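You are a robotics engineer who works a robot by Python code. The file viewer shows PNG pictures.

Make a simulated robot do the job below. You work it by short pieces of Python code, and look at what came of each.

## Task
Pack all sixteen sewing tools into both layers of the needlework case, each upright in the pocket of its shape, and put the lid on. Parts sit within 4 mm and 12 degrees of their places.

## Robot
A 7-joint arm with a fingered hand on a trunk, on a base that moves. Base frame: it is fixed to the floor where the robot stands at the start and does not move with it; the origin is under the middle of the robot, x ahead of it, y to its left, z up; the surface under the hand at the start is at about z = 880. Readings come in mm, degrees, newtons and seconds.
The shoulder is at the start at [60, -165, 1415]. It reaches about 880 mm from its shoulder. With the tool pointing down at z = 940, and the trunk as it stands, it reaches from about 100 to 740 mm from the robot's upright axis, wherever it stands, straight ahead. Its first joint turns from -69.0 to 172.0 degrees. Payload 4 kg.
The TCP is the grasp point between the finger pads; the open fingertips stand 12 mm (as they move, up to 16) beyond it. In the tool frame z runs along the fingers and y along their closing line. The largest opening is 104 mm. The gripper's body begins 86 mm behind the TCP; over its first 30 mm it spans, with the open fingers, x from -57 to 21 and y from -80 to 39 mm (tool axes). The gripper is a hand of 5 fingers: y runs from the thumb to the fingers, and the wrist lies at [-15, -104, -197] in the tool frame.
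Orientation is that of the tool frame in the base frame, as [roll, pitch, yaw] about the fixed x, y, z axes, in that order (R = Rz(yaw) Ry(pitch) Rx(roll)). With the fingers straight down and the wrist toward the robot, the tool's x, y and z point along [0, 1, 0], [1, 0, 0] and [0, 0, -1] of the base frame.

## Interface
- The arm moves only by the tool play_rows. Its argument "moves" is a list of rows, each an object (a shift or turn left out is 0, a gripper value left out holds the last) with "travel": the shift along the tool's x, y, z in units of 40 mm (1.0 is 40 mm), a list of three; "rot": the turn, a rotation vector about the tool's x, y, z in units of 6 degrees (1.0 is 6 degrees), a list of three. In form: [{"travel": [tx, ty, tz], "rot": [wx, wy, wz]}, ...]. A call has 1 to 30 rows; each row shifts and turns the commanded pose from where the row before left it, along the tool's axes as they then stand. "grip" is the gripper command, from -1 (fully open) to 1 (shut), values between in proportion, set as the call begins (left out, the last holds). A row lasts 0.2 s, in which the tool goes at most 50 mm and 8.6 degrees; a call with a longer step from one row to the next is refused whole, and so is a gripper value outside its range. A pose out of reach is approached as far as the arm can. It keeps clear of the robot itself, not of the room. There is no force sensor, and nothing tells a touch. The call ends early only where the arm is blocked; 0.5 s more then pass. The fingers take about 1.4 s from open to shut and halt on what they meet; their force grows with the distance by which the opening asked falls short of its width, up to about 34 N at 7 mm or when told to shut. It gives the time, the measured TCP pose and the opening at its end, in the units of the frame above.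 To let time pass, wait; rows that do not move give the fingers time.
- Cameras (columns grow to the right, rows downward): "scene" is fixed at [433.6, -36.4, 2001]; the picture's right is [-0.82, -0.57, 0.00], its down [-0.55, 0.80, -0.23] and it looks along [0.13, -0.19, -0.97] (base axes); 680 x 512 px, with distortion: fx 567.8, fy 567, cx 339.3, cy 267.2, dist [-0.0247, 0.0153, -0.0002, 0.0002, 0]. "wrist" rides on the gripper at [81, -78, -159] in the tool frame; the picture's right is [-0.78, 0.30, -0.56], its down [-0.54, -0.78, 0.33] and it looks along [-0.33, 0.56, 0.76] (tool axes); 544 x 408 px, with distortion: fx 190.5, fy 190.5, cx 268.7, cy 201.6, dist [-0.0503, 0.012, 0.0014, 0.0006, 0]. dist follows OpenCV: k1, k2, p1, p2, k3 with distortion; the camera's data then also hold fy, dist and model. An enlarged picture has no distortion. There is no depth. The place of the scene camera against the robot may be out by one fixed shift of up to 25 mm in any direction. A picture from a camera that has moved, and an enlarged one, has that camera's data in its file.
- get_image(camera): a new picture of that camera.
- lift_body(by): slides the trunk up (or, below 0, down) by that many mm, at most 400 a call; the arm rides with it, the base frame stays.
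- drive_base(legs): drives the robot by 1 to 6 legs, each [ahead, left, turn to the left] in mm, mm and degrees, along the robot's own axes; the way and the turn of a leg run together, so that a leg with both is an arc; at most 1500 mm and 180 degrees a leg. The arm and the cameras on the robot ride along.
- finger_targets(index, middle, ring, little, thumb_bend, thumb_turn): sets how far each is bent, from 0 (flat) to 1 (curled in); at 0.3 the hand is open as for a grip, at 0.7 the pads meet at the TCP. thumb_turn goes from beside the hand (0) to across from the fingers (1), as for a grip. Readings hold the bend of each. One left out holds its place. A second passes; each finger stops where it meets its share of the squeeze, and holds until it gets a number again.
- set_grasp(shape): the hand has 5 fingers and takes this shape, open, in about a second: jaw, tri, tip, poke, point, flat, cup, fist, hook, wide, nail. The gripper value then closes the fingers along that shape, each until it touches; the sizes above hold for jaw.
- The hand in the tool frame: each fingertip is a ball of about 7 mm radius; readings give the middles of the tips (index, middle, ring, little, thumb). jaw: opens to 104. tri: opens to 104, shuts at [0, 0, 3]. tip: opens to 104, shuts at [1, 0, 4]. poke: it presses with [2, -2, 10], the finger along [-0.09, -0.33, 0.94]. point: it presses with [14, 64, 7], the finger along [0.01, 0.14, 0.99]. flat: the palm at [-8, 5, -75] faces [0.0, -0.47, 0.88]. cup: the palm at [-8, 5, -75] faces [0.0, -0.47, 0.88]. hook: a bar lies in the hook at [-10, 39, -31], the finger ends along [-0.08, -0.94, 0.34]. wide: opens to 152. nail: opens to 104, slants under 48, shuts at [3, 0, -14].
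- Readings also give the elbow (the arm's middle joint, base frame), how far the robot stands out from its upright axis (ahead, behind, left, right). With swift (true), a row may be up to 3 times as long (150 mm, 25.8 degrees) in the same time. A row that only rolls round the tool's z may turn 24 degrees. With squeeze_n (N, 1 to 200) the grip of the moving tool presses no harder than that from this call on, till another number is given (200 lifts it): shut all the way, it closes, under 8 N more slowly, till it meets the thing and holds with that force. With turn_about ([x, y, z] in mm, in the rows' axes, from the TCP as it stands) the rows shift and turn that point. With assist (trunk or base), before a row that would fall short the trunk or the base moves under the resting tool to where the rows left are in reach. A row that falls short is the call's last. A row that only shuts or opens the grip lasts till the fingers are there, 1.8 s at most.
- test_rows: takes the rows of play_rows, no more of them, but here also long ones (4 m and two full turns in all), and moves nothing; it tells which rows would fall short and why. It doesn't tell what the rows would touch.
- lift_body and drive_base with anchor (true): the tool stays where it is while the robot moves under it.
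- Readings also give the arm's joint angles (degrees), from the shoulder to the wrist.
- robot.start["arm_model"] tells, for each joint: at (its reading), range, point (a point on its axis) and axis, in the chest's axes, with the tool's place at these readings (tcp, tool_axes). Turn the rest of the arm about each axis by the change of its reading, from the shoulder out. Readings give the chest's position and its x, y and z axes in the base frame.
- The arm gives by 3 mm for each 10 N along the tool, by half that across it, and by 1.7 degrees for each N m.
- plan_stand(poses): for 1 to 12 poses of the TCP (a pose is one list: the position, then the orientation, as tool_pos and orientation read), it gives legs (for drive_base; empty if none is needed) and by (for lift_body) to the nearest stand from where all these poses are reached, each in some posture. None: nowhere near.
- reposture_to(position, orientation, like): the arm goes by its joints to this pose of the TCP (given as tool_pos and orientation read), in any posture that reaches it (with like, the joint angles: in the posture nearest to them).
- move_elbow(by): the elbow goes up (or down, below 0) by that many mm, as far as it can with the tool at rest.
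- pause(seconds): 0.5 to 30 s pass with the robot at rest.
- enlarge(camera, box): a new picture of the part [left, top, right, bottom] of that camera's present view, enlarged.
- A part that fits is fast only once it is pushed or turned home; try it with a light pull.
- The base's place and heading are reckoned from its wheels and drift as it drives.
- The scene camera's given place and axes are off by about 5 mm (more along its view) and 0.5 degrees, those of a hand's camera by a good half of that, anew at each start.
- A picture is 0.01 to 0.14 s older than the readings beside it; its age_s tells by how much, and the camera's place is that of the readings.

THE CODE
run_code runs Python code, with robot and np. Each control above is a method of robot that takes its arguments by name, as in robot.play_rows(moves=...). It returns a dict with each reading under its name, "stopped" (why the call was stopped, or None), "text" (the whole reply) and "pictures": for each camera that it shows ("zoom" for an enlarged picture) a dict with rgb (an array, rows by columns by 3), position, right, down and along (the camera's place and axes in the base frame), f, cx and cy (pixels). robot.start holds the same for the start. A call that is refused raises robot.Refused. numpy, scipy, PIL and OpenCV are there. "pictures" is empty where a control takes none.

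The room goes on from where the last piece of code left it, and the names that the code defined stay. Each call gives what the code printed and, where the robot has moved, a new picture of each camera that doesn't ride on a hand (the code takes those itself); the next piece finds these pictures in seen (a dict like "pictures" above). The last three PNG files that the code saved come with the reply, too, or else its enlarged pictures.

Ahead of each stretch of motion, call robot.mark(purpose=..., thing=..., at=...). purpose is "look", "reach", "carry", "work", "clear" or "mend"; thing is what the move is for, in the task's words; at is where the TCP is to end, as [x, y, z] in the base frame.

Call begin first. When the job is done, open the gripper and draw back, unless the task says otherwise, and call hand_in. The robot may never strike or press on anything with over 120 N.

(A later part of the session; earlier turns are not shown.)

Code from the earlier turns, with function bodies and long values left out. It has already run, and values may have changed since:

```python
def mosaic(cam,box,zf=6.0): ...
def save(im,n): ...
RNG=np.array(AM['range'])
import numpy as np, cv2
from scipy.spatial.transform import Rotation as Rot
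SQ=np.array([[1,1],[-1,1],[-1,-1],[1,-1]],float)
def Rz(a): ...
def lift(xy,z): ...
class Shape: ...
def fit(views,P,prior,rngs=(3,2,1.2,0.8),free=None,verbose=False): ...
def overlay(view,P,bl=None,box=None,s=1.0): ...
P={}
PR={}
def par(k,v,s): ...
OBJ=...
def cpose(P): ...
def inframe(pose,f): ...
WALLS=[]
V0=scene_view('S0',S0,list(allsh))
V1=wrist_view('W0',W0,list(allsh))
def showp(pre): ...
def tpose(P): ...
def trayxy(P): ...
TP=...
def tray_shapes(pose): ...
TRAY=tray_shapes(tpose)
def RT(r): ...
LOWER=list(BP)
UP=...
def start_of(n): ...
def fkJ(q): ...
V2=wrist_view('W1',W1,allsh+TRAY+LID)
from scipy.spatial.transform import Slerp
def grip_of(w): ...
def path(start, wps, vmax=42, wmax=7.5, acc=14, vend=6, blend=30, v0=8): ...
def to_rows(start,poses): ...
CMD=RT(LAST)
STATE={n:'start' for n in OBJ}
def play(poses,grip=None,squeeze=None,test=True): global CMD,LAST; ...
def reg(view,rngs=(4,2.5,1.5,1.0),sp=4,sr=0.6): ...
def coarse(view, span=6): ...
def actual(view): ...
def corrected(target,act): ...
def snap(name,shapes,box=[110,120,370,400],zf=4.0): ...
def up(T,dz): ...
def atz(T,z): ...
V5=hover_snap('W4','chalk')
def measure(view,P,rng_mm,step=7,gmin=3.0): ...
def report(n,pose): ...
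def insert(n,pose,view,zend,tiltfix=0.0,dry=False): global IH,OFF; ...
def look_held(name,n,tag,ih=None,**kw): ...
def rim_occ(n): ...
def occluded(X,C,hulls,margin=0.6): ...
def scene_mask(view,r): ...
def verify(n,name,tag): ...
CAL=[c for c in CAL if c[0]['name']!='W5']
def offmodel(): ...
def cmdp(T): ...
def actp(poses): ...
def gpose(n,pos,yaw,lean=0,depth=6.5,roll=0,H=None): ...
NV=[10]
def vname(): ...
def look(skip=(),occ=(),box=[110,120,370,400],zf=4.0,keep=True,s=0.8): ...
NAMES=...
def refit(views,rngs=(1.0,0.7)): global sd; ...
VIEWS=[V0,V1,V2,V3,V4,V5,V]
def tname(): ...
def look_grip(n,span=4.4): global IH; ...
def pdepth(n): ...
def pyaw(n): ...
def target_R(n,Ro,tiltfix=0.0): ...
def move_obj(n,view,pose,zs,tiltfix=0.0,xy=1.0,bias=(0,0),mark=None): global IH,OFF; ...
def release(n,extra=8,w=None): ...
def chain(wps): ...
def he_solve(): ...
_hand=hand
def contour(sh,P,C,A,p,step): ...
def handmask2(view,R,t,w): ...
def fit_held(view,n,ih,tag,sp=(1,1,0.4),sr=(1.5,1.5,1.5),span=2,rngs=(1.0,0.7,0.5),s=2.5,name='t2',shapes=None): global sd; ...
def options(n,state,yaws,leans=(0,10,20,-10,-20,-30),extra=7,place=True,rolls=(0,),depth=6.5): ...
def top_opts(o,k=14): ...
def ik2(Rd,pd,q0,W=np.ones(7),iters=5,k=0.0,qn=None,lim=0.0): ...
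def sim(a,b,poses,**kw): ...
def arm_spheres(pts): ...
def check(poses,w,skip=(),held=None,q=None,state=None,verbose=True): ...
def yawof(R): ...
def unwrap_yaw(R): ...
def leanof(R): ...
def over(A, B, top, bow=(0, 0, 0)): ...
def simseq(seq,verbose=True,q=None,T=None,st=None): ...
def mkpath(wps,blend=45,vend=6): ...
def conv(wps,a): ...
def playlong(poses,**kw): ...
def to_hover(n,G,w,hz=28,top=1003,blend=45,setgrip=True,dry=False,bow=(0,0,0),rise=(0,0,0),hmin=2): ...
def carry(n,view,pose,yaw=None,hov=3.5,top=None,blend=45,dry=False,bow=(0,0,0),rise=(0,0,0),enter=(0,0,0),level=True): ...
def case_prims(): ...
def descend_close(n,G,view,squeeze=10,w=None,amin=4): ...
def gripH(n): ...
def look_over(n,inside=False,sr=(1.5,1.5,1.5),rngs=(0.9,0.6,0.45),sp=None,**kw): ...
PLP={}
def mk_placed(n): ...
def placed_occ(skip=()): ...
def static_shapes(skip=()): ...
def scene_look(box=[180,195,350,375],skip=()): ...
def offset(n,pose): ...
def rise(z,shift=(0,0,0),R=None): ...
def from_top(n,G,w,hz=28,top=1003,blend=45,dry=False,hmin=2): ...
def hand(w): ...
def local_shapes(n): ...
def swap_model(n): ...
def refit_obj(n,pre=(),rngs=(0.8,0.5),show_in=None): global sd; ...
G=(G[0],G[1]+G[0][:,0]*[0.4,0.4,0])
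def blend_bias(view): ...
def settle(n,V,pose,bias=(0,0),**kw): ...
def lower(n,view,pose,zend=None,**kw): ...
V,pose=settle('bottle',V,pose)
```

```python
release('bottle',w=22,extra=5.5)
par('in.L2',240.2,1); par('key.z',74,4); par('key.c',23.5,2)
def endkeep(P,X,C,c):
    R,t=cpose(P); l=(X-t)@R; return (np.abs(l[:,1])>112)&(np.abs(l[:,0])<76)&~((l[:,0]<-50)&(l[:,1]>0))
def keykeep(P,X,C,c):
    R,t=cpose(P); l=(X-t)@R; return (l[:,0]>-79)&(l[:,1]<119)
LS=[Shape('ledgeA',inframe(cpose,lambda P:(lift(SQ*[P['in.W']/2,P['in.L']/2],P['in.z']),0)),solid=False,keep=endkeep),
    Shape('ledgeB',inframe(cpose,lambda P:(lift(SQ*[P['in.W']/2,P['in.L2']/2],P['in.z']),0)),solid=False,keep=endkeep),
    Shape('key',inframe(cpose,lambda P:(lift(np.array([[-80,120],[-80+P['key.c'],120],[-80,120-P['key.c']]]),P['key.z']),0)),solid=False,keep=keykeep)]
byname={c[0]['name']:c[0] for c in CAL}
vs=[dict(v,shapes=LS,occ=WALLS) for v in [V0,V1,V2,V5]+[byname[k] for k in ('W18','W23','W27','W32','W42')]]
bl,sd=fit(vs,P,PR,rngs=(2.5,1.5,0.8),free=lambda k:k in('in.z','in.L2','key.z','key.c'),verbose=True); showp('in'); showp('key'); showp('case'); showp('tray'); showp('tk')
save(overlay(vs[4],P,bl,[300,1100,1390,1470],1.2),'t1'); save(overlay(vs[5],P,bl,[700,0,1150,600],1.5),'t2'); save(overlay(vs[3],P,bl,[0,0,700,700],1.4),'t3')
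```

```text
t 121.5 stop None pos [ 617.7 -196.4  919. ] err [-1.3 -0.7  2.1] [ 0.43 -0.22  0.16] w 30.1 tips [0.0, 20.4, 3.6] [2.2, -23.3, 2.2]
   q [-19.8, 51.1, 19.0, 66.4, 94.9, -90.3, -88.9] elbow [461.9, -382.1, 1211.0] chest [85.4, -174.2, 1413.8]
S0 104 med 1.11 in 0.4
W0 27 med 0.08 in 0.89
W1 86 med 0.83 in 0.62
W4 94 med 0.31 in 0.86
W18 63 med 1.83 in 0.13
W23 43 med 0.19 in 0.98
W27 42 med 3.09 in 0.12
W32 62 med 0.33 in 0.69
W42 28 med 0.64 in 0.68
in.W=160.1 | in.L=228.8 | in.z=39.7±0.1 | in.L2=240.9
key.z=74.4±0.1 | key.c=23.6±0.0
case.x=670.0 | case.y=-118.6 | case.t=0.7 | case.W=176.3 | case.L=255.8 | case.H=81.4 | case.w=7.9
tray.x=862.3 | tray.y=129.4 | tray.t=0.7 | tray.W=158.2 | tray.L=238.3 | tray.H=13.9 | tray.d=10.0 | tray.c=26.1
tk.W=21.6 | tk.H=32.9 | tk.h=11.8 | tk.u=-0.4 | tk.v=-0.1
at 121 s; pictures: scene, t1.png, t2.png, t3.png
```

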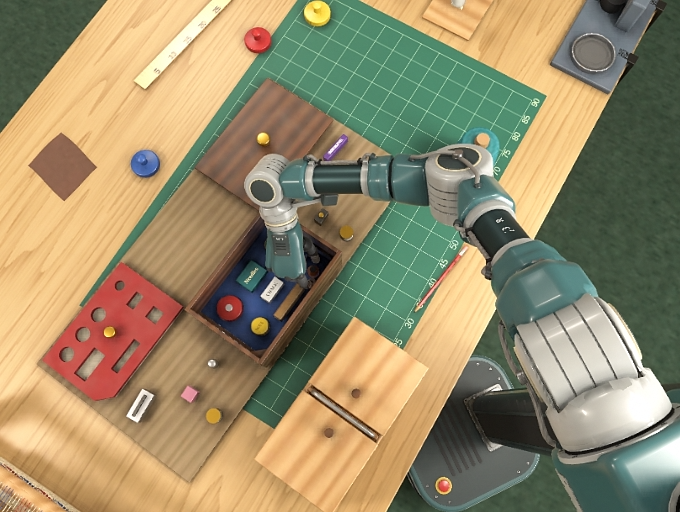

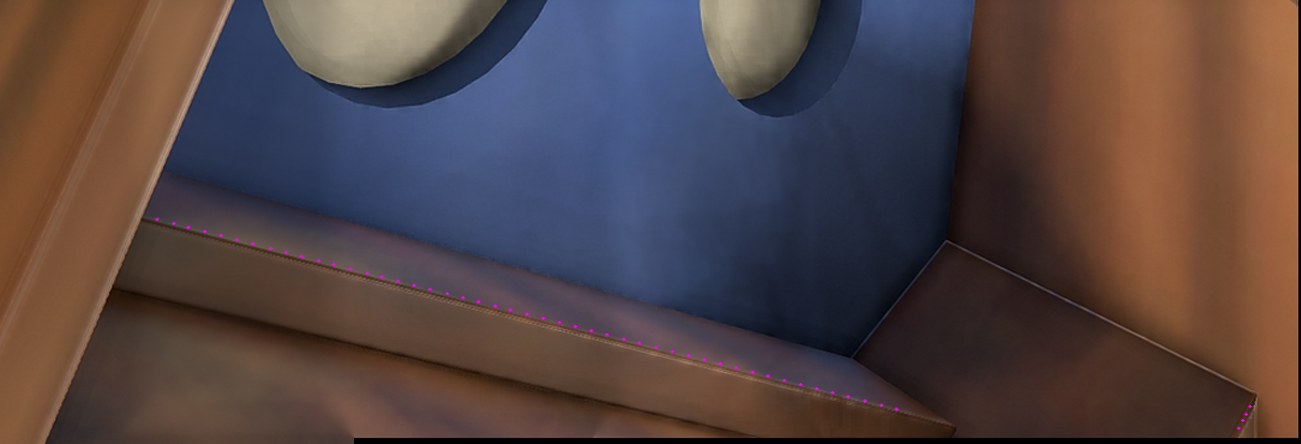

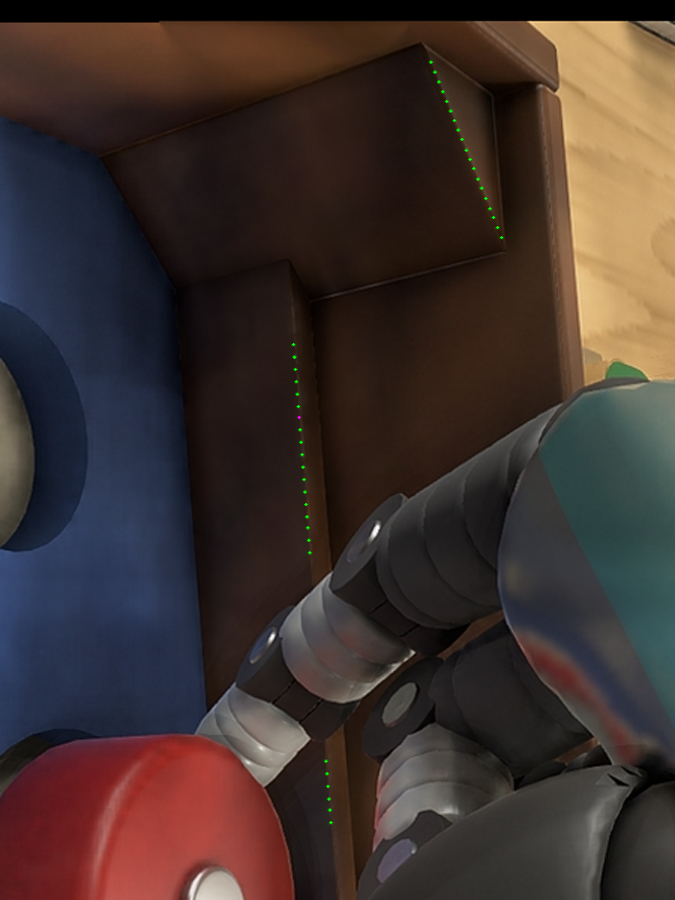

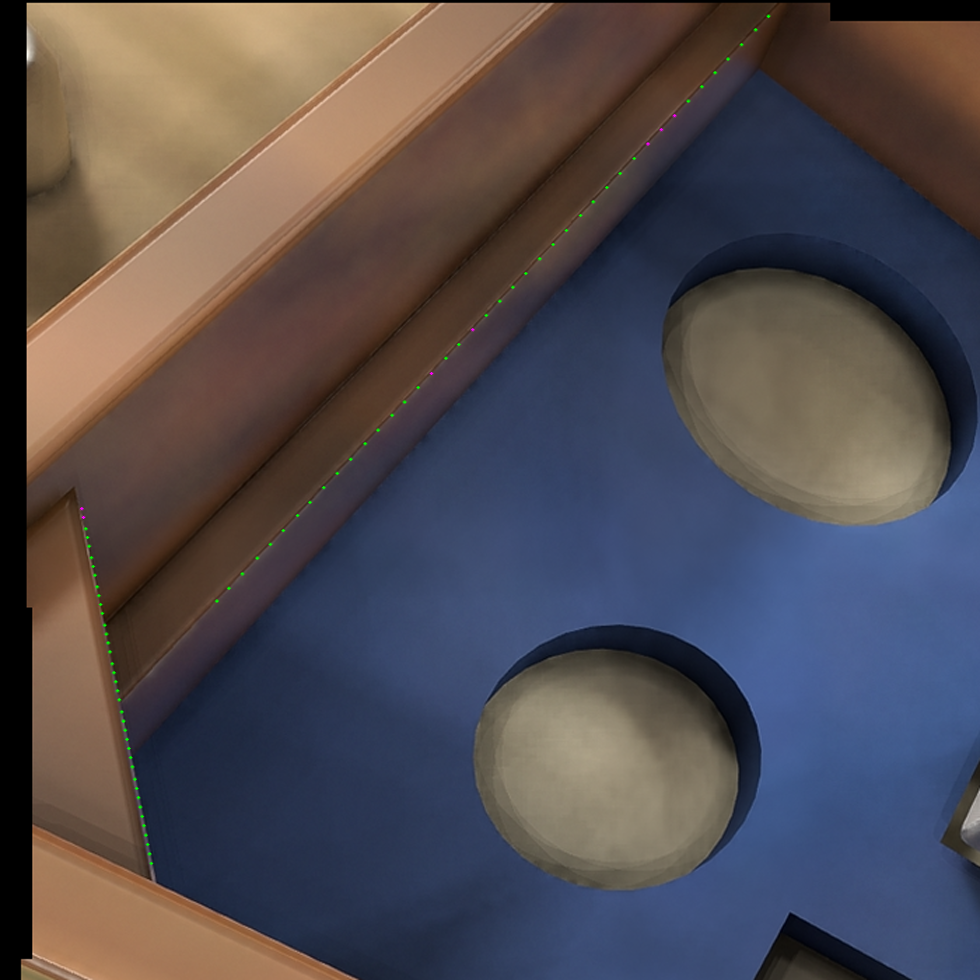

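```python
LEDGE=39.7; CORN=74.4
par('trin.x',0,1); par('trin.y',0,1); par('trin.t',P['case.t'],0.4); par('trin.z',0,0.5)
def tpose_in(P): return Rz(P['trin.t']),np.array([P['case.x']+P['trin.x'],P['case.y']+P['trin.y'],P['zb']+LEDGE+P['trin.z']])
def place_of(n):
    if n in LOWER:
        R,t=cpose(P); return R@np.array([P['p'+n+'.u'],P['p'+n+'.v'],P['blue.z']-P['blue.d']])+t
    R,t=tpose_in(P); k=UP[n]; return R@np.array([P['p'+k+'.u'],P['p'+k+'.v'],P['tray.H']-P['tray.d']])+t
def hand(w):
    H=_hand(w).copy(); H[:,0]+=1.9; H[:,1]+=1.0; H[[0,16],2]+=1.0; return H
print(hand(30)[[0,16]].round(1))
st=dict(STATE); st['tray']='placed'
for n in UP:
    if OBJ[n][1]=='box':
        o=options(n,st,(0,90,180),leans=(0,10,20,-10,-20),extra=6); o2=options(n,st,(0,90,180),leans=(0,10,20,-10,-20),extra=13,place=False)
        print(n,' '.join(f"{k[0]}/{k[1]}:{v[0]:.0f}{v[1][:4]}|{o2[k][0]:.0f}{o2[k][1][:4]}" for k,v in o.items() if v[0]>-2))
    else:
        o=options(n,st,range(90,241,15),leans=(0,10,-10,-20),extra=6); print(n,top_opts(o,16))
        o=options(n,st,range(90,241,15),leans=(0,-12),extra=13,place=False); print('   pick',' '.join(f"{a[0]}/{a[1]}:{v[0]:.0f}{v[1][:4]}" for a,v in o.items()))
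```

```text
[[  2.2  22.   10.    6.3]
 [  1.9 -20.7   9.5   7. ]]
spA 150/0/0:10.7wall 165/0/0:10.7wall 180/0/0:11.5wall 195/0/0:13.9wall 150/-10/0:14.5wall 165/-10/0:16.4wall 180/-10/0:18.2wall 195/-10/0:19.4tray 210/-10/0:12.0tray 210/0/0:9.7wall 150/-20/0:15.3wall 165/-20/0:20.7wall 180/-20/0:23.6tray 195/-20/0:15.6tray 135/-20/0:9.8wall 210/-20/0:8.3tray
   pick 90/0:18btn 90/-12:14wall 105/0:19btn 105/-12:11wall 120/0:21wall 120/-12:8wall 135/0:15wall 135/-12:6wall 150/0:10wall 150/-12:6wall 165/0:7wall 165/-12:5wall 180/0:6wall 180/-12:6wall 195/0:9wall 195/-12:10wall 210/0:6wall 210/-12:15wall 225/0:1wall 225/-12:11wall 240/0:-3wall 240/-12:9wall
spB 150/0/0:10.7wall 165/0/0:10.7wall 180/0/0:11.5wall 195/0/0:13.9wall 150/-10/0:13.0tray 165/-10/0:16.4wall 180/-10/0:18.2wall 195/-10/0:19.9wall 210/-10/0:13.1wall 210/0/0:9.7wall 150/-20/0:10.7tray 165/-20/0:14.0tray 180/-20/0:19.3tray 195/-20/0:19.8wall 210/-20/0:14.3wall 135/-20/0:9.8wall
   pick 90/0:35cone 90/-12:66cone 105/0:24cone 105/-12:47cone 120/0:19cone 120/-12:31cone 135/0:21cone 135/-12:20cone 150/0:28cone 150/-12:17cone 165/0:15cone 165/-12:0cone 180/0:13cone 180/-12:-10cone 195/0:17cone 195/-12:-10cone 210/0:35cone 210/-12:-1cone 225/0:61cone 225/-12:33cone 240/0:81bodk 240/-12:70cone
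spC 225/-20/0:8.9wall 210/-20/0:6.7wall 225/-10/0:6.2wall 135/0/0:4.8wall 210/-10/0:4.9wall 225/0/0:3.5wall 210/0/0:3.1wall 150/10/0:2.8wall 240/-20/0:2.4wall 135/10/0:2.0wall 120/-20/0:2.1wall 135/-10/0:1.8wall 120/-10/0:1.3wall 210/10/0:1.1wall 150/0/0:0.8wall 195/-20/0:1.0wall
   pick 90/0:13pink 90/-12:13pink 105/0:14pink 105/-12:15pink 120/0:19pink 120/-12:20pink 135/0:25pink 135/-12:26pink 150/0:29pink 150/-12:33pink 165/0:31pink 165/-12:39pink 180/0:34pink 180/-12:26hand 195/0:35pink 195/-12:8hand 210/0:30pink 210/-12:30hand 225/0:23pink 225/-12:25pink 240/0:19pink 240/-12:20pink
thimble 150/-20/0:11.4wall 150/-10/0:9.5wall 135/-20/0:8.7wall 150/0/0:7.6wall 210/0/0:6.8wall 165/-20/0:6.6wall 135/-10/0:6.1wall 165/-10/0:5.7wall 150/10/0:5.4wall 195/10/0:5.4wall 225/-10/0:5.1wall 165/0/0:4.8wall 210/-10/0:4.8wall 210/10/0:4.6wall 195/0/0:4.4wall 180/0/0:3.7wall
   pick 90/0:-2wall 90/-12:12wall 105/0:2wall 105/-12:13wall 120/0:5wall 120/-12:15wall 135/0:11wall 135/-12:20wall 150/0:13wall 150/-12:19wall 165/0:9wall 165/-12:12wall 180/0:7wall 180/-12:7wall 195/0:6wall 195/-12:3wall 210/0:8wall 210/-12:0wall 225/0:11wall 225/-12:0wall 240/0:16wall 240/-12:3wall
white 0/0:-0wall|-29loom 0/10:-1wall|-26loom 0/20:-1wall|-24loom 0/-10:-1wall|-31loom 0/-20:-1wall|-33loom 90/0:24wax|15loom 90/10:22tray|47pink 90/20:12tray|43pink 90/-10:24wax|-14loom 90/-20:24wall|-40loom 180/0:0wall|50pink 180/10:0wall|52pink 180/20:0wall|52pink 180/-10:0wall|47pink 180/-20:-0wall|41pink
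btn 0/0:6wall|5wall 0/10:6wall|5wall 0/20:5wall|5wall 0/-10:5wall|4wall 0/-20:5wall|4wall 90/0:18wall|15spA 90/10:9wall|15spA 90/20:1wall|15spA 90/-10:23hook|14spA 90/-20:23hook|2wall 180/0:6wall|6wall 180/10:6wall|6wall 180/20:6wall|6wall 180/-10:6wall|6wall 180/-20:6wall|6wall
pink 0/0:7wall|24thim 0/10:5wall|24thim 0/20:-1wall|16spC 0/-10:7wall|25thim 0/-20:6wall|25thim 90/0:-2wall|14spC 90/10:-2wall|14spC 90/20:-2wall|15spC 90/-10:-2wall|13spC 90/-20:-2wall|12spC 180/0:8wall|24thim 180/10:8wall|25thim 180/20:8wall|24whit 180/-10:8wall|24thim 180/-20:8wall|24thim
bodkins 0/0:11wall|31lid 0/10:5wall|31lid 0/20:-1wall|31lid 0/-10:17wall|30lid 0/-20:21bar|27lid 180/0:21wall|32lid 180/10:20tray|28lid 180/20:13tray|21lid 180/-10:16wall|32lid 180/-20:10wall|31lid
at 121 s; pictures: none, as the robot has not moved
```

View /tmp

```text
4.0K	/tmp
```

```python
import inspect
print({k:round(v,2) for k,v in P.items() if k.startswith(('tray','tk','lid','lk','case','blue','trin'))})
print({k:round(v,2) for k,v in P.items() if any(k.startswith('p'+n+'.') for n in TP)})
print(TP,UP,OBJ,NAMES)
print([ (k,PR[k]) for k in PR if k.startswith('trin')])
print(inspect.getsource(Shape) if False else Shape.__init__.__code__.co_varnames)
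print(len(VIEWS),len(CAL),NV, RNG)
print({k:round(v,2) for k,v in P.items() if any(k.startswith(n+'.') for n in list(OBJ)+['cap','bt','hub'])})
```

```text
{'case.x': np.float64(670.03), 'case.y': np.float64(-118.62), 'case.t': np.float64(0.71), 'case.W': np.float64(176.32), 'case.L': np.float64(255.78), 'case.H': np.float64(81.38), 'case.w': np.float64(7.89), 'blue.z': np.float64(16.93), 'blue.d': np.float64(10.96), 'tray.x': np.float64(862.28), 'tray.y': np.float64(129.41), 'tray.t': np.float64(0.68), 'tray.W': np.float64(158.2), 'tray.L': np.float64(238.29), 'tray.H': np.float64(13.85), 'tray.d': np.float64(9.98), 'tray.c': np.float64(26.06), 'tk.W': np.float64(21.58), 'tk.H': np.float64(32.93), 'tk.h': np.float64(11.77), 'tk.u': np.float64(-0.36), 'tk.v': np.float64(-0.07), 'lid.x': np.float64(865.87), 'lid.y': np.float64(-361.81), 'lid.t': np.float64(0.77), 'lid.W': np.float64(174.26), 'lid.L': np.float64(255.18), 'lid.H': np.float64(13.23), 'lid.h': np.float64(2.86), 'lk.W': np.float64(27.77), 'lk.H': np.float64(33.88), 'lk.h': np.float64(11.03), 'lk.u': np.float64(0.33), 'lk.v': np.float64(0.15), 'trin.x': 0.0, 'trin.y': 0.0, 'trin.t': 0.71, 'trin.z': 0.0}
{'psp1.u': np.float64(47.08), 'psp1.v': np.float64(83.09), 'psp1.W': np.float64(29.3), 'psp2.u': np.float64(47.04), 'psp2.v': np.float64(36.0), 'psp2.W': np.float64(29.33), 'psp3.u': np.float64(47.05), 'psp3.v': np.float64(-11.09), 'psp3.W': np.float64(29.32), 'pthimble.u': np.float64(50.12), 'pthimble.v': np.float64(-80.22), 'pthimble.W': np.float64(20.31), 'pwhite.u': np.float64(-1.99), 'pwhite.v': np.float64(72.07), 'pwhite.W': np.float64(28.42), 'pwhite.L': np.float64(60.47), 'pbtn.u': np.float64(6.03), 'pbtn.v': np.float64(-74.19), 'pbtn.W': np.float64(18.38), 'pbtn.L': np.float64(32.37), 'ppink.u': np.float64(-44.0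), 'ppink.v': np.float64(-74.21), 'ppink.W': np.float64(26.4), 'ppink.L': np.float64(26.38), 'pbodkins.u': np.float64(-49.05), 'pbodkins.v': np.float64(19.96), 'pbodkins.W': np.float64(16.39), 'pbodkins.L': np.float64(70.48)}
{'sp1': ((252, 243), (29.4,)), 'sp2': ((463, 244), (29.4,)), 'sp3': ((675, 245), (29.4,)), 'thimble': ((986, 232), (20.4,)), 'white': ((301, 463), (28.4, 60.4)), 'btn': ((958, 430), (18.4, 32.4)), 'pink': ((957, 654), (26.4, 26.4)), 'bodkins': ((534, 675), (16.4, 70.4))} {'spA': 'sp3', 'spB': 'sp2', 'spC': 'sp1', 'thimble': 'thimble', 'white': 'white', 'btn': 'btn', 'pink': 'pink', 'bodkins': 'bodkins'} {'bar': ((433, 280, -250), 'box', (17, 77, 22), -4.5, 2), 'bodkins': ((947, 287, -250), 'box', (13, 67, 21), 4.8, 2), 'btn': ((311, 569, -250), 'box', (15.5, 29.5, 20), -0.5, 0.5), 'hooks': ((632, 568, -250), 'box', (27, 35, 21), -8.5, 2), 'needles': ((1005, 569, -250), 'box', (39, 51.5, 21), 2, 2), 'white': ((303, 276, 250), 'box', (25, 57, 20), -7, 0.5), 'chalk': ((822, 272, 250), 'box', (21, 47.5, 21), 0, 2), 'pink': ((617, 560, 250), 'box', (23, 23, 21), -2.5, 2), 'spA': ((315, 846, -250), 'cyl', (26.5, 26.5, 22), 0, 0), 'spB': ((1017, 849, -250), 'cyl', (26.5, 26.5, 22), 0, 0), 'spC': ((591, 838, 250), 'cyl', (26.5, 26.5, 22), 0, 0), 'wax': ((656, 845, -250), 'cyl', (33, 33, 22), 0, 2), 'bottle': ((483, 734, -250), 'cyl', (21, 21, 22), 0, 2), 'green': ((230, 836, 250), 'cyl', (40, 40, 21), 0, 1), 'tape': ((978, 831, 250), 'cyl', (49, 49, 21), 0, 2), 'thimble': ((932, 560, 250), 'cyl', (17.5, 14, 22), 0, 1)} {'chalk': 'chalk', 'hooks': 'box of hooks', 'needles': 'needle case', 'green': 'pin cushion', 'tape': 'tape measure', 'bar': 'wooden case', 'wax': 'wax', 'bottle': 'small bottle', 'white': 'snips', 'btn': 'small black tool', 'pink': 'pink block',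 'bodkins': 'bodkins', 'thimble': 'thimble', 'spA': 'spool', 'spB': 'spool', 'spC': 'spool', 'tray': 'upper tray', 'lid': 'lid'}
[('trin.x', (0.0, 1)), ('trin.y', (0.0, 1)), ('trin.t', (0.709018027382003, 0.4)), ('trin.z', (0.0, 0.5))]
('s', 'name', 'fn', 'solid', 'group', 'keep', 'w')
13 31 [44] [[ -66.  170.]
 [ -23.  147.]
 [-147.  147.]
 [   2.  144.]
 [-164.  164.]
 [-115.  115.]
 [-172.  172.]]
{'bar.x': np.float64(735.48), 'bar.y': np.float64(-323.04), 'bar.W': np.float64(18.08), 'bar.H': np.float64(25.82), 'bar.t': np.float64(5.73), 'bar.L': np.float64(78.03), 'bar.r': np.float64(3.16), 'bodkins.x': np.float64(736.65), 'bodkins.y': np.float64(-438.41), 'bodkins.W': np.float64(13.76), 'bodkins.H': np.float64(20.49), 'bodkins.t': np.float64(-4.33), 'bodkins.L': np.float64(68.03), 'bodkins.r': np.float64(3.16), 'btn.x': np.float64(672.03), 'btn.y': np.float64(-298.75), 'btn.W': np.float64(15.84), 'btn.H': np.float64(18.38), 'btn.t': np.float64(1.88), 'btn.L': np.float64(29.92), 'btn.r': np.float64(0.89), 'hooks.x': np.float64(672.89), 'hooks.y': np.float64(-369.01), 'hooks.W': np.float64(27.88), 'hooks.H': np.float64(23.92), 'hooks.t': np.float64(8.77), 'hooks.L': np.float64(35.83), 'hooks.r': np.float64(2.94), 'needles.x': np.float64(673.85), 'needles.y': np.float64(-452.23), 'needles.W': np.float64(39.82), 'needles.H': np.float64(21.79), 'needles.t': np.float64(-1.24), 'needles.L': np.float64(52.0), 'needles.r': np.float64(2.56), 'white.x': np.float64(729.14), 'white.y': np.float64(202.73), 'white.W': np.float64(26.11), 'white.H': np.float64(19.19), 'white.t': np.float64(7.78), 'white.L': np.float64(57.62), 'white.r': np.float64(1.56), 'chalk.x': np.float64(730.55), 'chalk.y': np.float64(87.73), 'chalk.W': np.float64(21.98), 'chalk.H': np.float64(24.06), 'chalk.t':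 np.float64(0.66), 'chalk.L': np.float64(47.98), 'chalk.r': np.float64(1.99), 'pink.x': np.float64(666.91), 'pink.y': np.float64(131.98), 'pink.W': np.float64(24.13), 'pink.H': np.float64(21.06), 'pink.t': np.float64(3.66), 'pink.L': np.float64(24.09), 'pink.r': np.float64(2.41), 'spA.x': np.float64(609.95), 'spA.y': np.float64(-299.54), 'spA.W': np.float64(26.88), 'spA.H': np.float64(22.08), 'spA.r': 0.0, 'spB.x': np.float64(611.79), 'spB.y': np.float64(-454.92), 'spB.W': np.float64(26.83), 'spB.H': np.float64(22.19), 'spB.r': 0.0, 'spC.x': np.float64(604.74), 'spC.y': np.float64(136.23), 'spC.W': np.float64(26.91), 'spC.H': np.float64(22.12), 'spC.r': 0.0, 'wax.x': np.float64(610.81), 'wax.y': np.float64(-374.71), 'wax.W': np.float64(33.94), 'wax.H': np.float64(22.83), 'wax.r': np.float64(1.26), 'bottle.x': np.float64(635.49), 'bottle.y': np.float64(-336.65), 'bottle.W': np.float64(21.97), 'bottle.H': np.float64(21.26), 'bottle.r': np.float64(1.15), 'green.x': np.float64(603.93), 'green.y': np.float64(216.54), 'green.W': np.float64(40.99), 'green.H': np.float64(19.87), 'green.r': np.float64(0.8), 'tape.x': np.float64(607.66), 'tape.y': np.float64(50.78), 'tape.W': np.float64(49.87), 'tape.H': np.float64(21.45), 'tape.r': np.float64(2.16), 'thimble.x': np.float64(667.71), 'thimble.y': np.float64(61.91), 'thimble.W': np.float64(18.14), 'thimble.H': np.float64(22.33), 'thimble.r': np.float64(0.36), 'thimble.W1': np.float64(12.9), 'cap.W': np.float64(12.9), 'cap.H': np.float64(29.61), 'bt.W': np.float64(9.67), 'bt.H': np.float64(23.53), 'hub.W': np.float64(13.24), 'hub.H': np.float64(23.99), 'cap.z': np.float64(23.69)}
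at 121 s; pictures: none, as the robot has not moved
```

```python
def knob_of(pose,k):
    R,t=pose(P); return R@np.array([P[k+'.u'],P[k+'.v'],0])+t
a=actp([CMD])[0]
for yaw in (180,165,150):
  for lean in (0,-10,-18,-25):
    for dz in (70,100,130,160):
        G=gpose('tray',knob_of(tpose,'tk'),yaw+0.7,lean,6.5,H=P['tk.H'])
        wps=[atz(CMD,1000),cmdp(up(G,dz+28)),cmdp(up(G,dz))]
        tx=robot.test_rows(moves=to_rows(CMD,wps))['text']
        ok=tx.startswith('every row')
        poses=path(a,[atz(a,1000),up(G,dz+28),up(G,dz)],blend=45)
        r=check(poses[2:],36,verbose=False)
        print(yaw,lean,dz,ok,r[3].round(),round(r[4]),round(r[5],1), '' if ok else tx[:90])
```

```text
180 0 70 False [ 53.  40. -14.  22.  71. -66. -75.] 0 48.8 would fall short: row 2, 3 (row 2: the arm is stretched; short by 57.0 mm and 5.0 degrees;
180 0 100 False [ 68.  38. -17.   2.  69. -66. -85.] 0 37.0 would fall short: row 2, 3 (row 2: joint 4 at its end (1 is at the shoulder); short by 42.
180 0 130 False [ 71.  39. -18.   2.  67. -68. -83.] 0 77.9 would fall short: row 2, 3 (row 2: the arm is stretched; short by 28.0 mm and 2.0 degrees;
180 0 160 False [ 72.  40. -19.   5.  66. -71. -79.] 3 29.0 would fall short: row 2, 3 (row 2: the arm is stretched; short by 17.0 mm and 1.0 degrees;
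180 -10 70 False [ 62.  38. -13.   6.  67. -55. -89.] 0 99.9 would fall short: row 3 (row 3: the arm is stretched; short by 17.0 mm and 0.0 degrees; th
180 -10 100 True [ 64.  38. -14.   7.  66. -58. -87.] 5 0.2 
180 -10 130 True [ 56.  42. -14.  25.  66. -63. -75.] 21 0.0 
180 -10 160 True [ 56.  44. -15.  31.  66. -66. -70.] 21 0.0 
180 -18 70 True [ 46.  40. -10.  30.  65. -52. -78.] 21 0.0 
180 -18 100 True [ 45.  42. -11.  38.  64. -55. -72.] 21 0.0 
180 -18 130 True [ 44.  44. -12.  43.  63. -58. -67.] 21 0.0 
180 -18 160 True [ 45.  46. -13.  47.  63. -61. -64.] 21 0.0 
180 -25 70 True [ 38.  40.  -9.  43.  60. -47. -73.] 21 0.0 
180 -25 100 True [ 37.  43. -10.  48.  59. -50. -68.] 21 0.0 
180 -25 130 True [ 37.  45. -10.  53.  59. -53. -64.] 21 0.0 
180 -25 160 True [ 38.  47. -11.  56.  59. -56. -60.] 21 0.0 
165 0 70 False [ 52.  40. -14.  22.  67. -57. -61.] 0 69.1 would fall short: row 2, 3 (row 2: joint 4 at its end (1 is at the shoulder); short by 8.0
165 0 100 False [ 76.  36. -15.   2.  65. -52. -79.] 0 122.7 would fall short: row 3 (row 3: joint 4 at its end (1 is at the shoulder); short by 10.0 m
165 0 130 True [ 64.  40. -16.  12.  64. -60. -63.] 10 0.0 
165 0 160 True [ 60.  43. -17.  24.  65. -65. -55.] 21 0.0 
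165 -10 70 True [ 49.  39. -12.  28.  60. -50. -59.] 21 0.0 
165 -10 100 True [ 47.  42. -13.  36.  59. -54. -53.] 21 0.0 
165 -10 130 True [ 47.  44. -14.  41.  59. -57. -48.] 21 0.0 
165 -10 160 True [ 48.  46. -15.  45.  59. -60. -45.] 21 0.0 
165 -18 70 True [ 40.  40. -12.  42.  52. -46. -50.] 21 0.0 
165 -18 100 True [ 40.  43. -13.  47.  51. -50. -45.] 21 0.0 
165 -18 130 True [ 40.  45. -14.  52.  51. -54. -42.] 21 0.0 
165 -18 160 True [ 42.  47. -15.  55.  52. -57. -39.] 21 0.0 
165 -25 70 True [ 35.  40. -12.  49.  43. -43. -43.] 21 0.0 
165 -25 100 True [ 35.  42. -12.  54.  43. -47. -40.] 21 0.0 
165 -25 130 True [ 36.  45. -13.  58.  43. -51. -37.] 21 0.0 
165 -25 160 True [ 37.  47. -14.  62.  44. -54. -35.] 21 0.0 
150 0 70 True [ 53.  39. -13.  21.  59. -49. -44.] 19 0.0 
150 0 100 True [ 50.  41. -14.  31.  58. -54. -37.] 21 0.0 
150 0 130 True [ 49.  44. -15.  37.  57. -57. -32.] 21 0.0 
150 0 160 True [ 50.  46. -16.  42.  58. -60. -28.] 21 0.0 
150 -10 70 True [ 43.  40. -14.  39.  46. -47. -30.] 21 0.0 
150 -10 100 True [ 43.  42. -14.  45.  46. -51. -26.] 21 0.0 
150 -10 130 True [ 43.  44. -15.  49.  47. -55. -23.] 21 0.0 
150 -10 160 True [ 44.  46. -17.  53.  47. -58. -21.] 21 0.0 
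150 -18 70 True [ 39.  39. -14.  47.  35. -46. -22.] 21 0.0 
150 -18 100 True [ 39.  42. -15.  52.  36. -50. -20.] 21 0.0 
150 -18 130 True [ 40.  44. -16.  56.  37. -54. -18.] 21 0.0 
150 -18 160 True [ 41.  46. -17.  59.  38. -58. -16.] 21 0.0 
150 -25 70 True [ 36.  38. -14.  51.  24. -46. -17.] 21 0.0 
150 -25 100 True [ 36.  40. -15.  56.  25. -50. -15.] 21 0.0 
150 -25 130 True [ 37.  43. -16.  60.  27. -54. -14.] 21 0.0 
150 -25 160 True [ 39.  45. -18.  63.  29. -57. -13.] 21 0.0
at 121 s; pictures: scene
```

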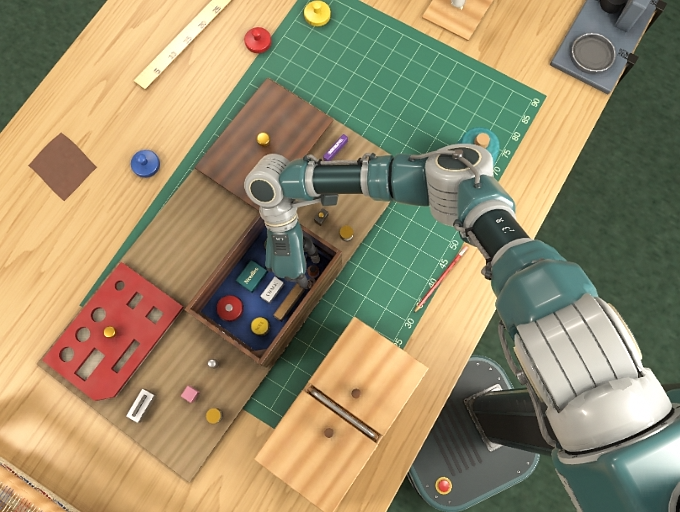

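```python
P['tray.Hs']=P['tray.H']
GT=gpose('tray',knob_of(tpose,'tk'),180+P['tray.t'],-18,6.5,H=P['tk.H']); print(GT[1])
rise(1000)
a=actp([CMD])[0]; DZ=100
B=up(GT,DZ+28)
wps=[((Slerp([0,1],Rot.from_matrix([a[0],B[0]]))(0.25).as_matrix()),np.r_[a[1][:2]+0.15*(B[1][:2]-a[1][:2]),1030],120),B]
poses=mkpath([cmdp(x[:2])+tuple(x[2:]) for x in wps],45)
res=check(actp(poses),36); assert res[0][0]>5 and res[1][0]>8
robot.mark(purpose='reach',thing='upper tray',at=GT[1].round().tolist())
play(poses,grip=grip_of(36))
```

```text
[861.14965431 128.42382882 920.76400276]
n=4 hand (5.9, 'bottle', 0) arm (93.8, 'wall', 0) held  jm 20 ikerr 0.0 q [-28.  55.  29.  77. 100. -95. -80.] elbow [ 467. -404. 1242.]
t 122.8 stop None pos [ 617.8 -196.1 1000.8] err [-1.2 -0.4  0.6] [ 0.35 -0.27  0.09] w 24.8 tips [0.0, 20.4, 3.6] [1.0, -21.7, 2.8]
   q [-30.2, 54.9, 30.9, 79.4, 99.9, -94.2, -79.4] elbow [459.8, -410.3, 1245.7] chest [85.6, -173.1, 1414.9]
n=15 hand (29.4, 'wall', 0) arm (171.8, 'wall', 0) held  jm 21 ikerr 0.0 q [ 44.  45. -13.  43.  64. -57. -67.] elbow [ 550. -156. 1252.]
t 126.8 stop None pos [ 861.9  129.5 1048. ] err [0.2 1.2 0.6] [ 0.18 -0.07  0.35] w 32.2 tips [-0.2, 24.5, 3.4] [0.6, -26.0, 3.3]
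   q [42.8, 44.5, -11.4, 45.2, 63.2, -57.8, -66.2] elbow [548.7, -160.2, 1250.8] chest [87.5, -170.5, 1415.6]
at 127 s; pictures: scene
```

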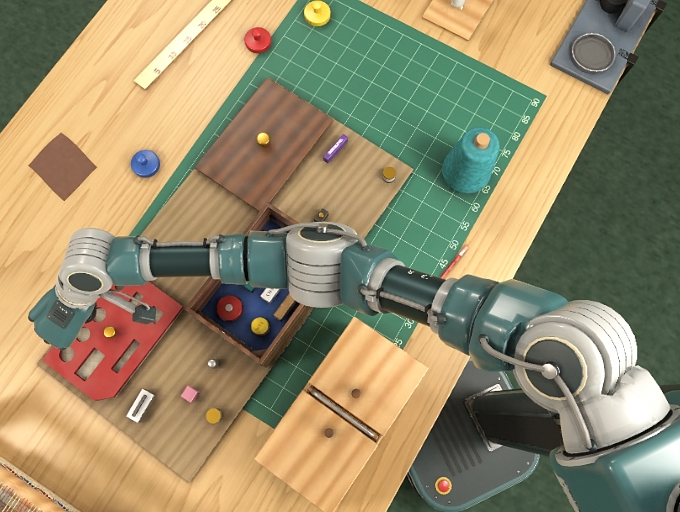

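```python
p=robot.get_image(camera='wrist')['pictures']['wrist']; save(cv2.resize(p['rgb'],None,fx=2,fy=2,interpolation=cv2.INTER_CUBIC),'t1')
S=mosaic('scene',[180,195,350,375]); save(S['rgb'],'t2')
for k in range(3): pass
print(PLP.keys())
```

```text
dict_keys(['hooks', 'needles', 'chalk', 'tape', 'green', 'bar', 'wax'])
at 127 s; pictures: t1.png, t2.png
```

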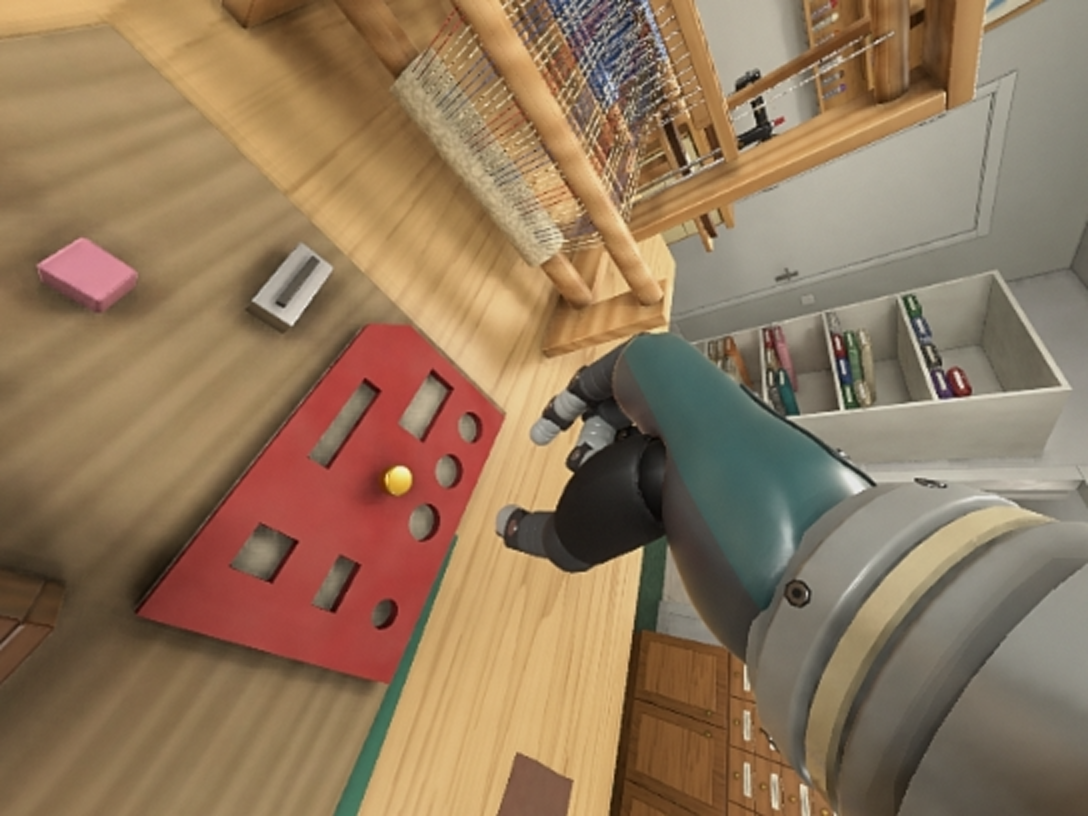

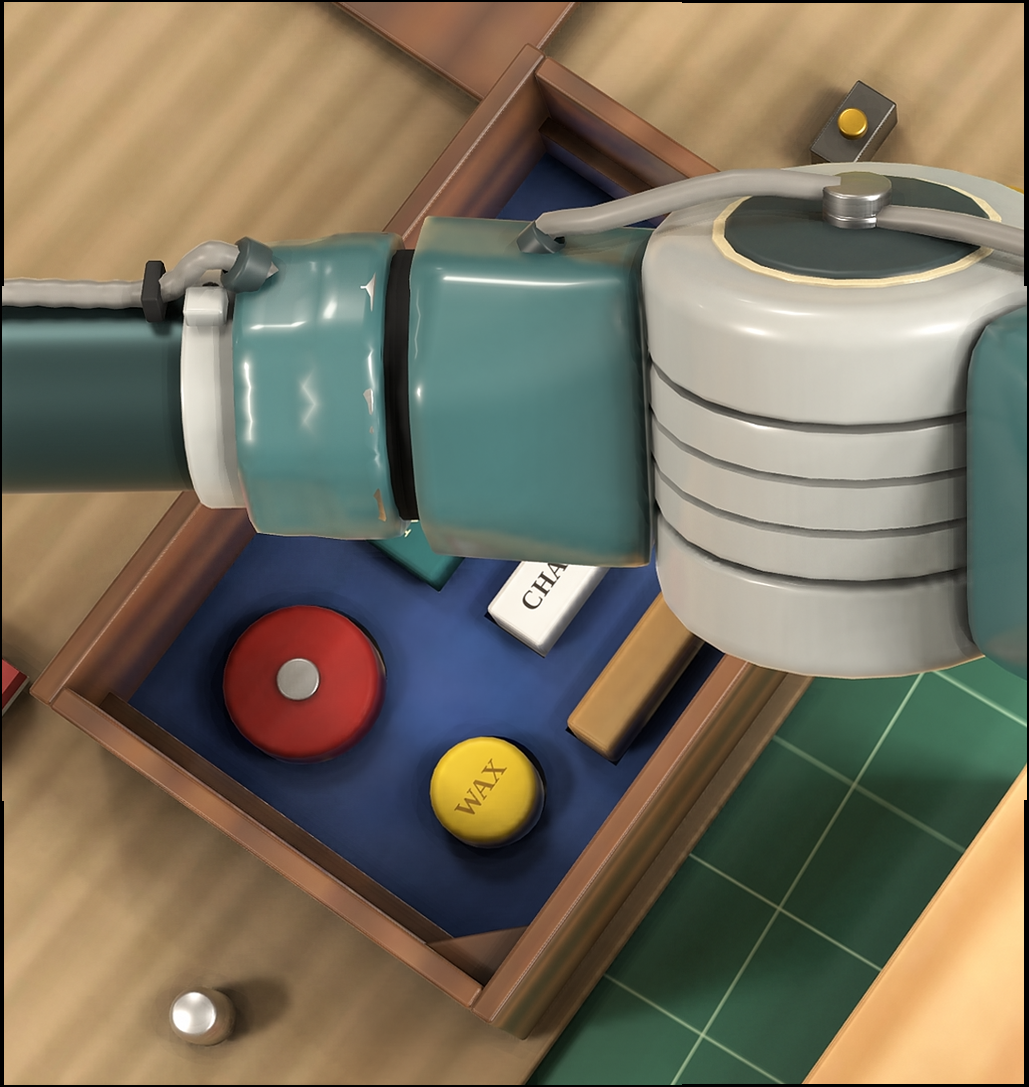

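```python
V=look(zf=4.0,box=[50,120,300,380])
robot.mark(purpose='reach',thing='upper tray',at=GT[1].round().tolist())
r=robot.lift_body(by=-100); LAST=r; CMD=up(CMD,-100); print(r['text']); print('err',RT(r)[1]-CMD[1])
V=look(zf=4.0,box=[50,100,330,400],keep=False)
```

```text
W45 1330 med 0.13 in 0.97
W45 [ 1.78 -1.25 -0.43 -0.09  0.04 -0.11]
actual [ 862.11  129.3  1048.05] minus predicted [ 0.95  0.87 -0.71] minus cmd [0.38 0.99 0.63] [ 0.11 -0.07  0.41]
t: 128.5
tool_pos: [861.7, 128.2, 950.2]
orientation: [179.9, 18.0, -179.2]
gripper_width: 32.2
shape: tip
bend: [0.55, 0.93, 0.95, 0.96, 0.58, 1.0]
fingertips: [[-0.2, 24.5, 3.4], [-8.3, -4.3, -47.1], [-24.9, -7.3, -56.3], [-36.1, -8.3, -61.9], [0.6, -26.0, 3.3]]
joint angles: [43.0, 45.1, -12.6, 45.5, 64.2, -57.6, -65.7]
elbow: [547.8, -163.1, 1147.6]
trunk travel left (down, up): [-810.0, 100.0]
robot x, y, heading: [75.6, -173.9, 60.5]
stands out: [689.0, 240.0, 240.0, 597.0]
chest position: [86.7, -170.8, 1313.8]
chest axes: [[0.4944, 0.8692, -0.0025], [-0.8692, 0.4944, 0.0038], [0.0046, 0.0002, 1.0]]
err [-0.02967685 -0.11266178  2.77741789]
W46 1147 med 0.14 in 0.96
W46 [ 1.97 -0.28 -0.85 -0.1  -0.05  0.03]
actual [862.28 128.91 949.82] minus predicted [ 0.29 -0.14  1.53] minus cmd [0.55 0.6  2.4 ] [ 0.13 -0.15  0.41]
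at 129 s; pictures: scene, t1.png
```

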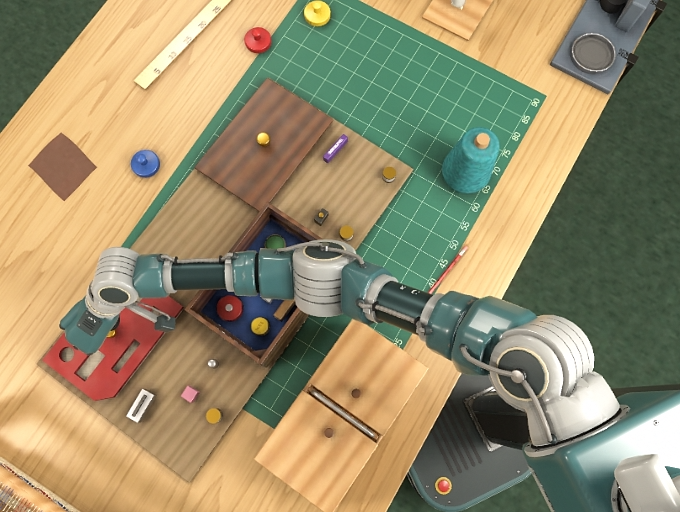

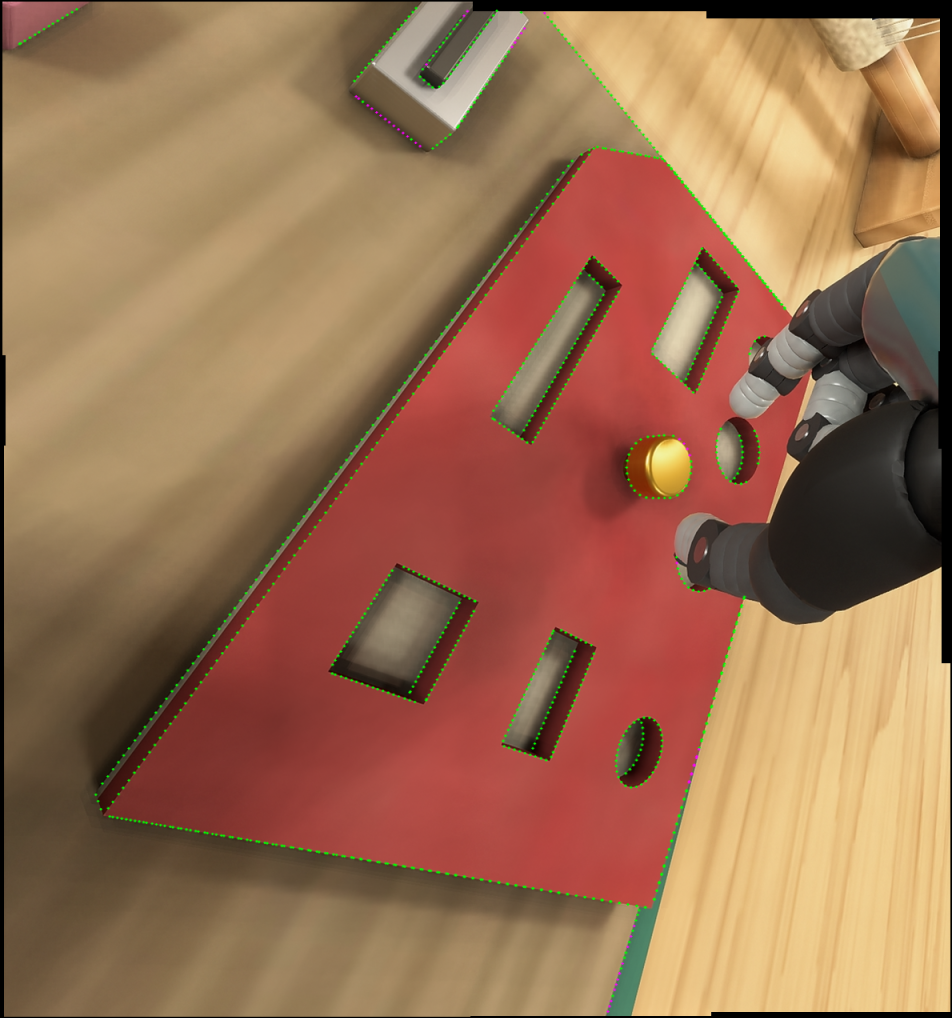

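```python
tgt=corrected(up(GT,0.3),actual(V)); poses=path(CMD,[tgt],vmax=14,vend=4)
res=check([(T[0],T[1]+actual(V)[1]-CMD[1]) for T in poses],34,skip=['tray'])
play(poses)
V=look(zf=4.0,box=[50,100,330,400],keep=False); print('to target',actual(V)[1]-GT[1])
```

```text
n=3 hand (19.4, 'board', 2) arm (109.1, 'wall', 2) held  jm 37 ikerr 0.0 q [ 44.  43. -12.  39.  65. -55. -70.] elbow [ 547. -148. 1145.]
t 129.5 stop None pos [859.5 127.9 919.5] err [-1.1  0.1  0.8] [ 0.22 -0.04  0.55] w 32.2 tips [-0.2, 24.5, 3.4] [0.6, -26.0, 3.3]
   q [42.4, 43.3, -12.1, 41.6, 65.0, -54.8, -69.4] elbow [543.9, -156.6, 1142.2] chest [87.0, -170.6, 1313.8]
W47 992 med 0.13 in 0.99
W47 [ 1.98  0.57 -0.51 -0.12 -0.14 -0.03]
actual [860.41 127.67 919.9 ] minus predicted [-0.41 -0.83  0.31] minus cmd [-0.19 -0.15  1.24] [ 0.15 -0.11  0.64]
to target [-0.73482006 -0.75370548 -0.86297716]
at 129 s; pictures: scene, t1.png
```

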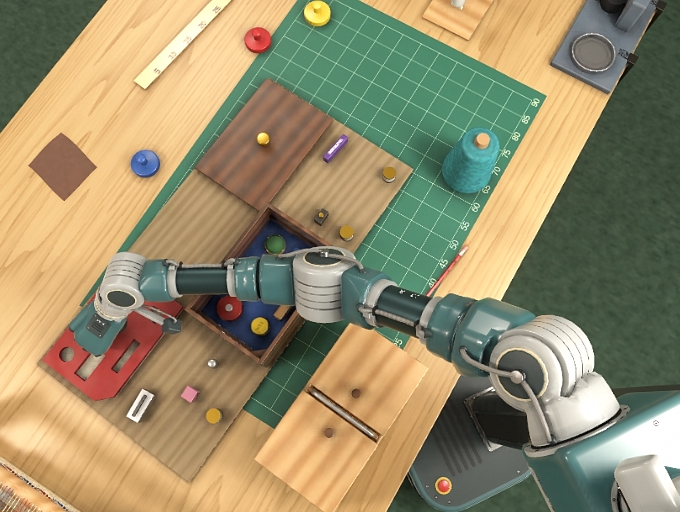

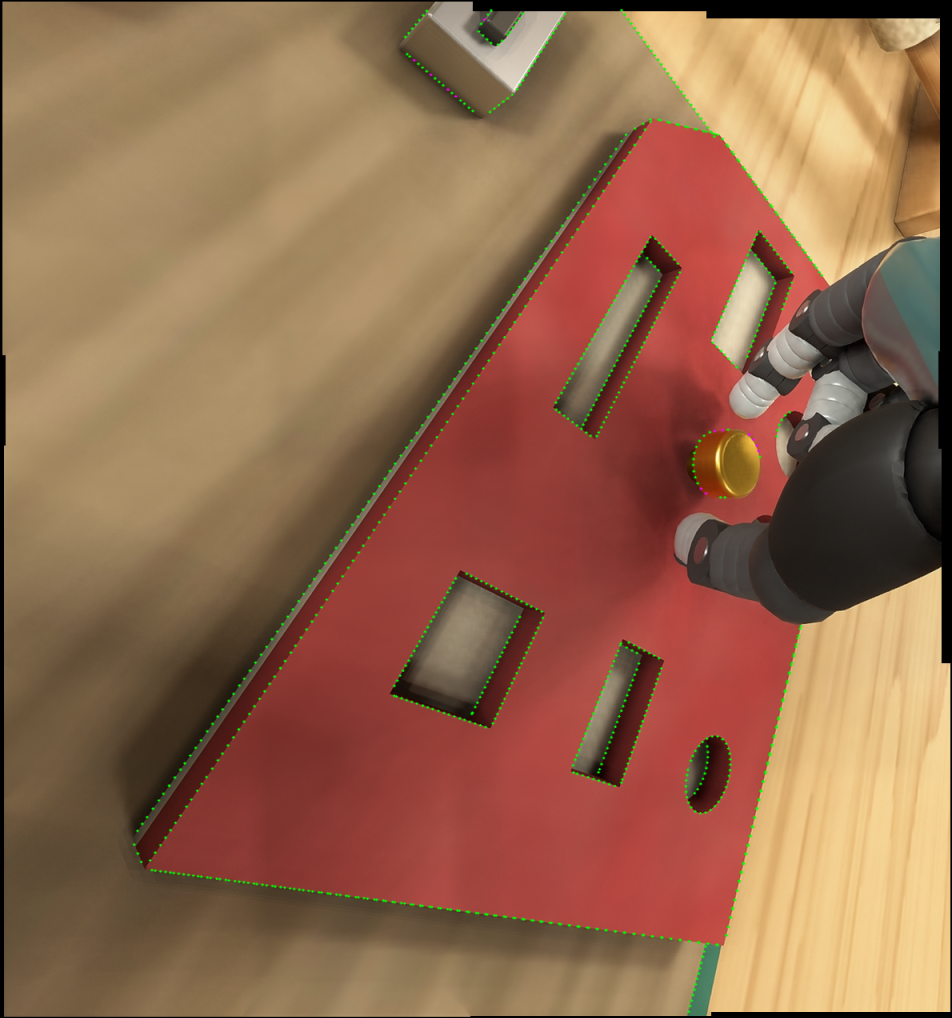

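```python
play([CMD],grip=1,squeeze=18,test=False); STATE['tray']='held'
def tray_solid(pose): return [Shape('trayocc',inframe(pose,lambda P:(np.r_[lift(trayxy(P)*1.01,-0.5),lift(trayxy(P)*1.01,P['tray.H']+0.5)],0)),w=0)]
def tray_held_shapes(pose):
    return tray_shapes(pose)
def rep_big(pose,ref):
    Ro,to=pose(P); Rr,tr=ref(P); d=Rr.T@(to-tr); R=Rr.T@Ro
    print('rel to ref',d.round(2),'rotvec',np.degrees(Rot.from_matrix(R).as_rotvec()).round(2))
V=snap(vname(),static_shapes(),[50,100,330,400],4.0); V['occ']=tray_solid(tpose)
Rp,tp=actp([CMD])[0]; Rr,tr=actual(V)
for k,x in zip('xyz',(tp-tr)*0.7): P[V['name']+'.'+k]=x
V['shapes']=V['shapes']+TRAY; V['occ']=[]
coarse(V,4); bl=reg(V,(1.5,1,0.8)); a=actual(V); print(a[1],a[1]-CMD[1])
IH=(a[0].T@tpose(P)[0],a[0].T@(tpose(P)[1]-a[1])); print('knob grip pt in tool',IH[0]@np.array([P['tk.u'],P['tk.v'],P['tk.H']-6.5])+IH[1])
save(cv2.resize(overlay(V,P,bl),None,fx=.8,fy=.8,interpolation=cv2.INTER_AREA),'t1')
```

```text
t 131.0 stop None pos [859.5 128.1 919.4] err [-1.1  0.3  0.7] [ 0.22 -0.04  0.55] w 14.5 tips [-0.7, 15.8, 3.4] [-0.3, -14.2, 2.8]
   q [42.4, 43.3, -12.2, 41.6, 64.9, -54.7, -69.4] elbow [544.0, -153.2, 1140.1] chest [86.9, -170.8, 1313.8]
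W48 987 med 0.13 in 0.92
W48 [ 2.02 -0.23 -0.96 -0.11 -0.12  0.01]
[860.33299497 127.17992805 919.36234427] [-0.26986379 -0.6434529   0.70072051]
knob grip pt in tool [0.86478453 2.11733774 7.92960425]
at 131 s; pictures: scene, t1.png
```

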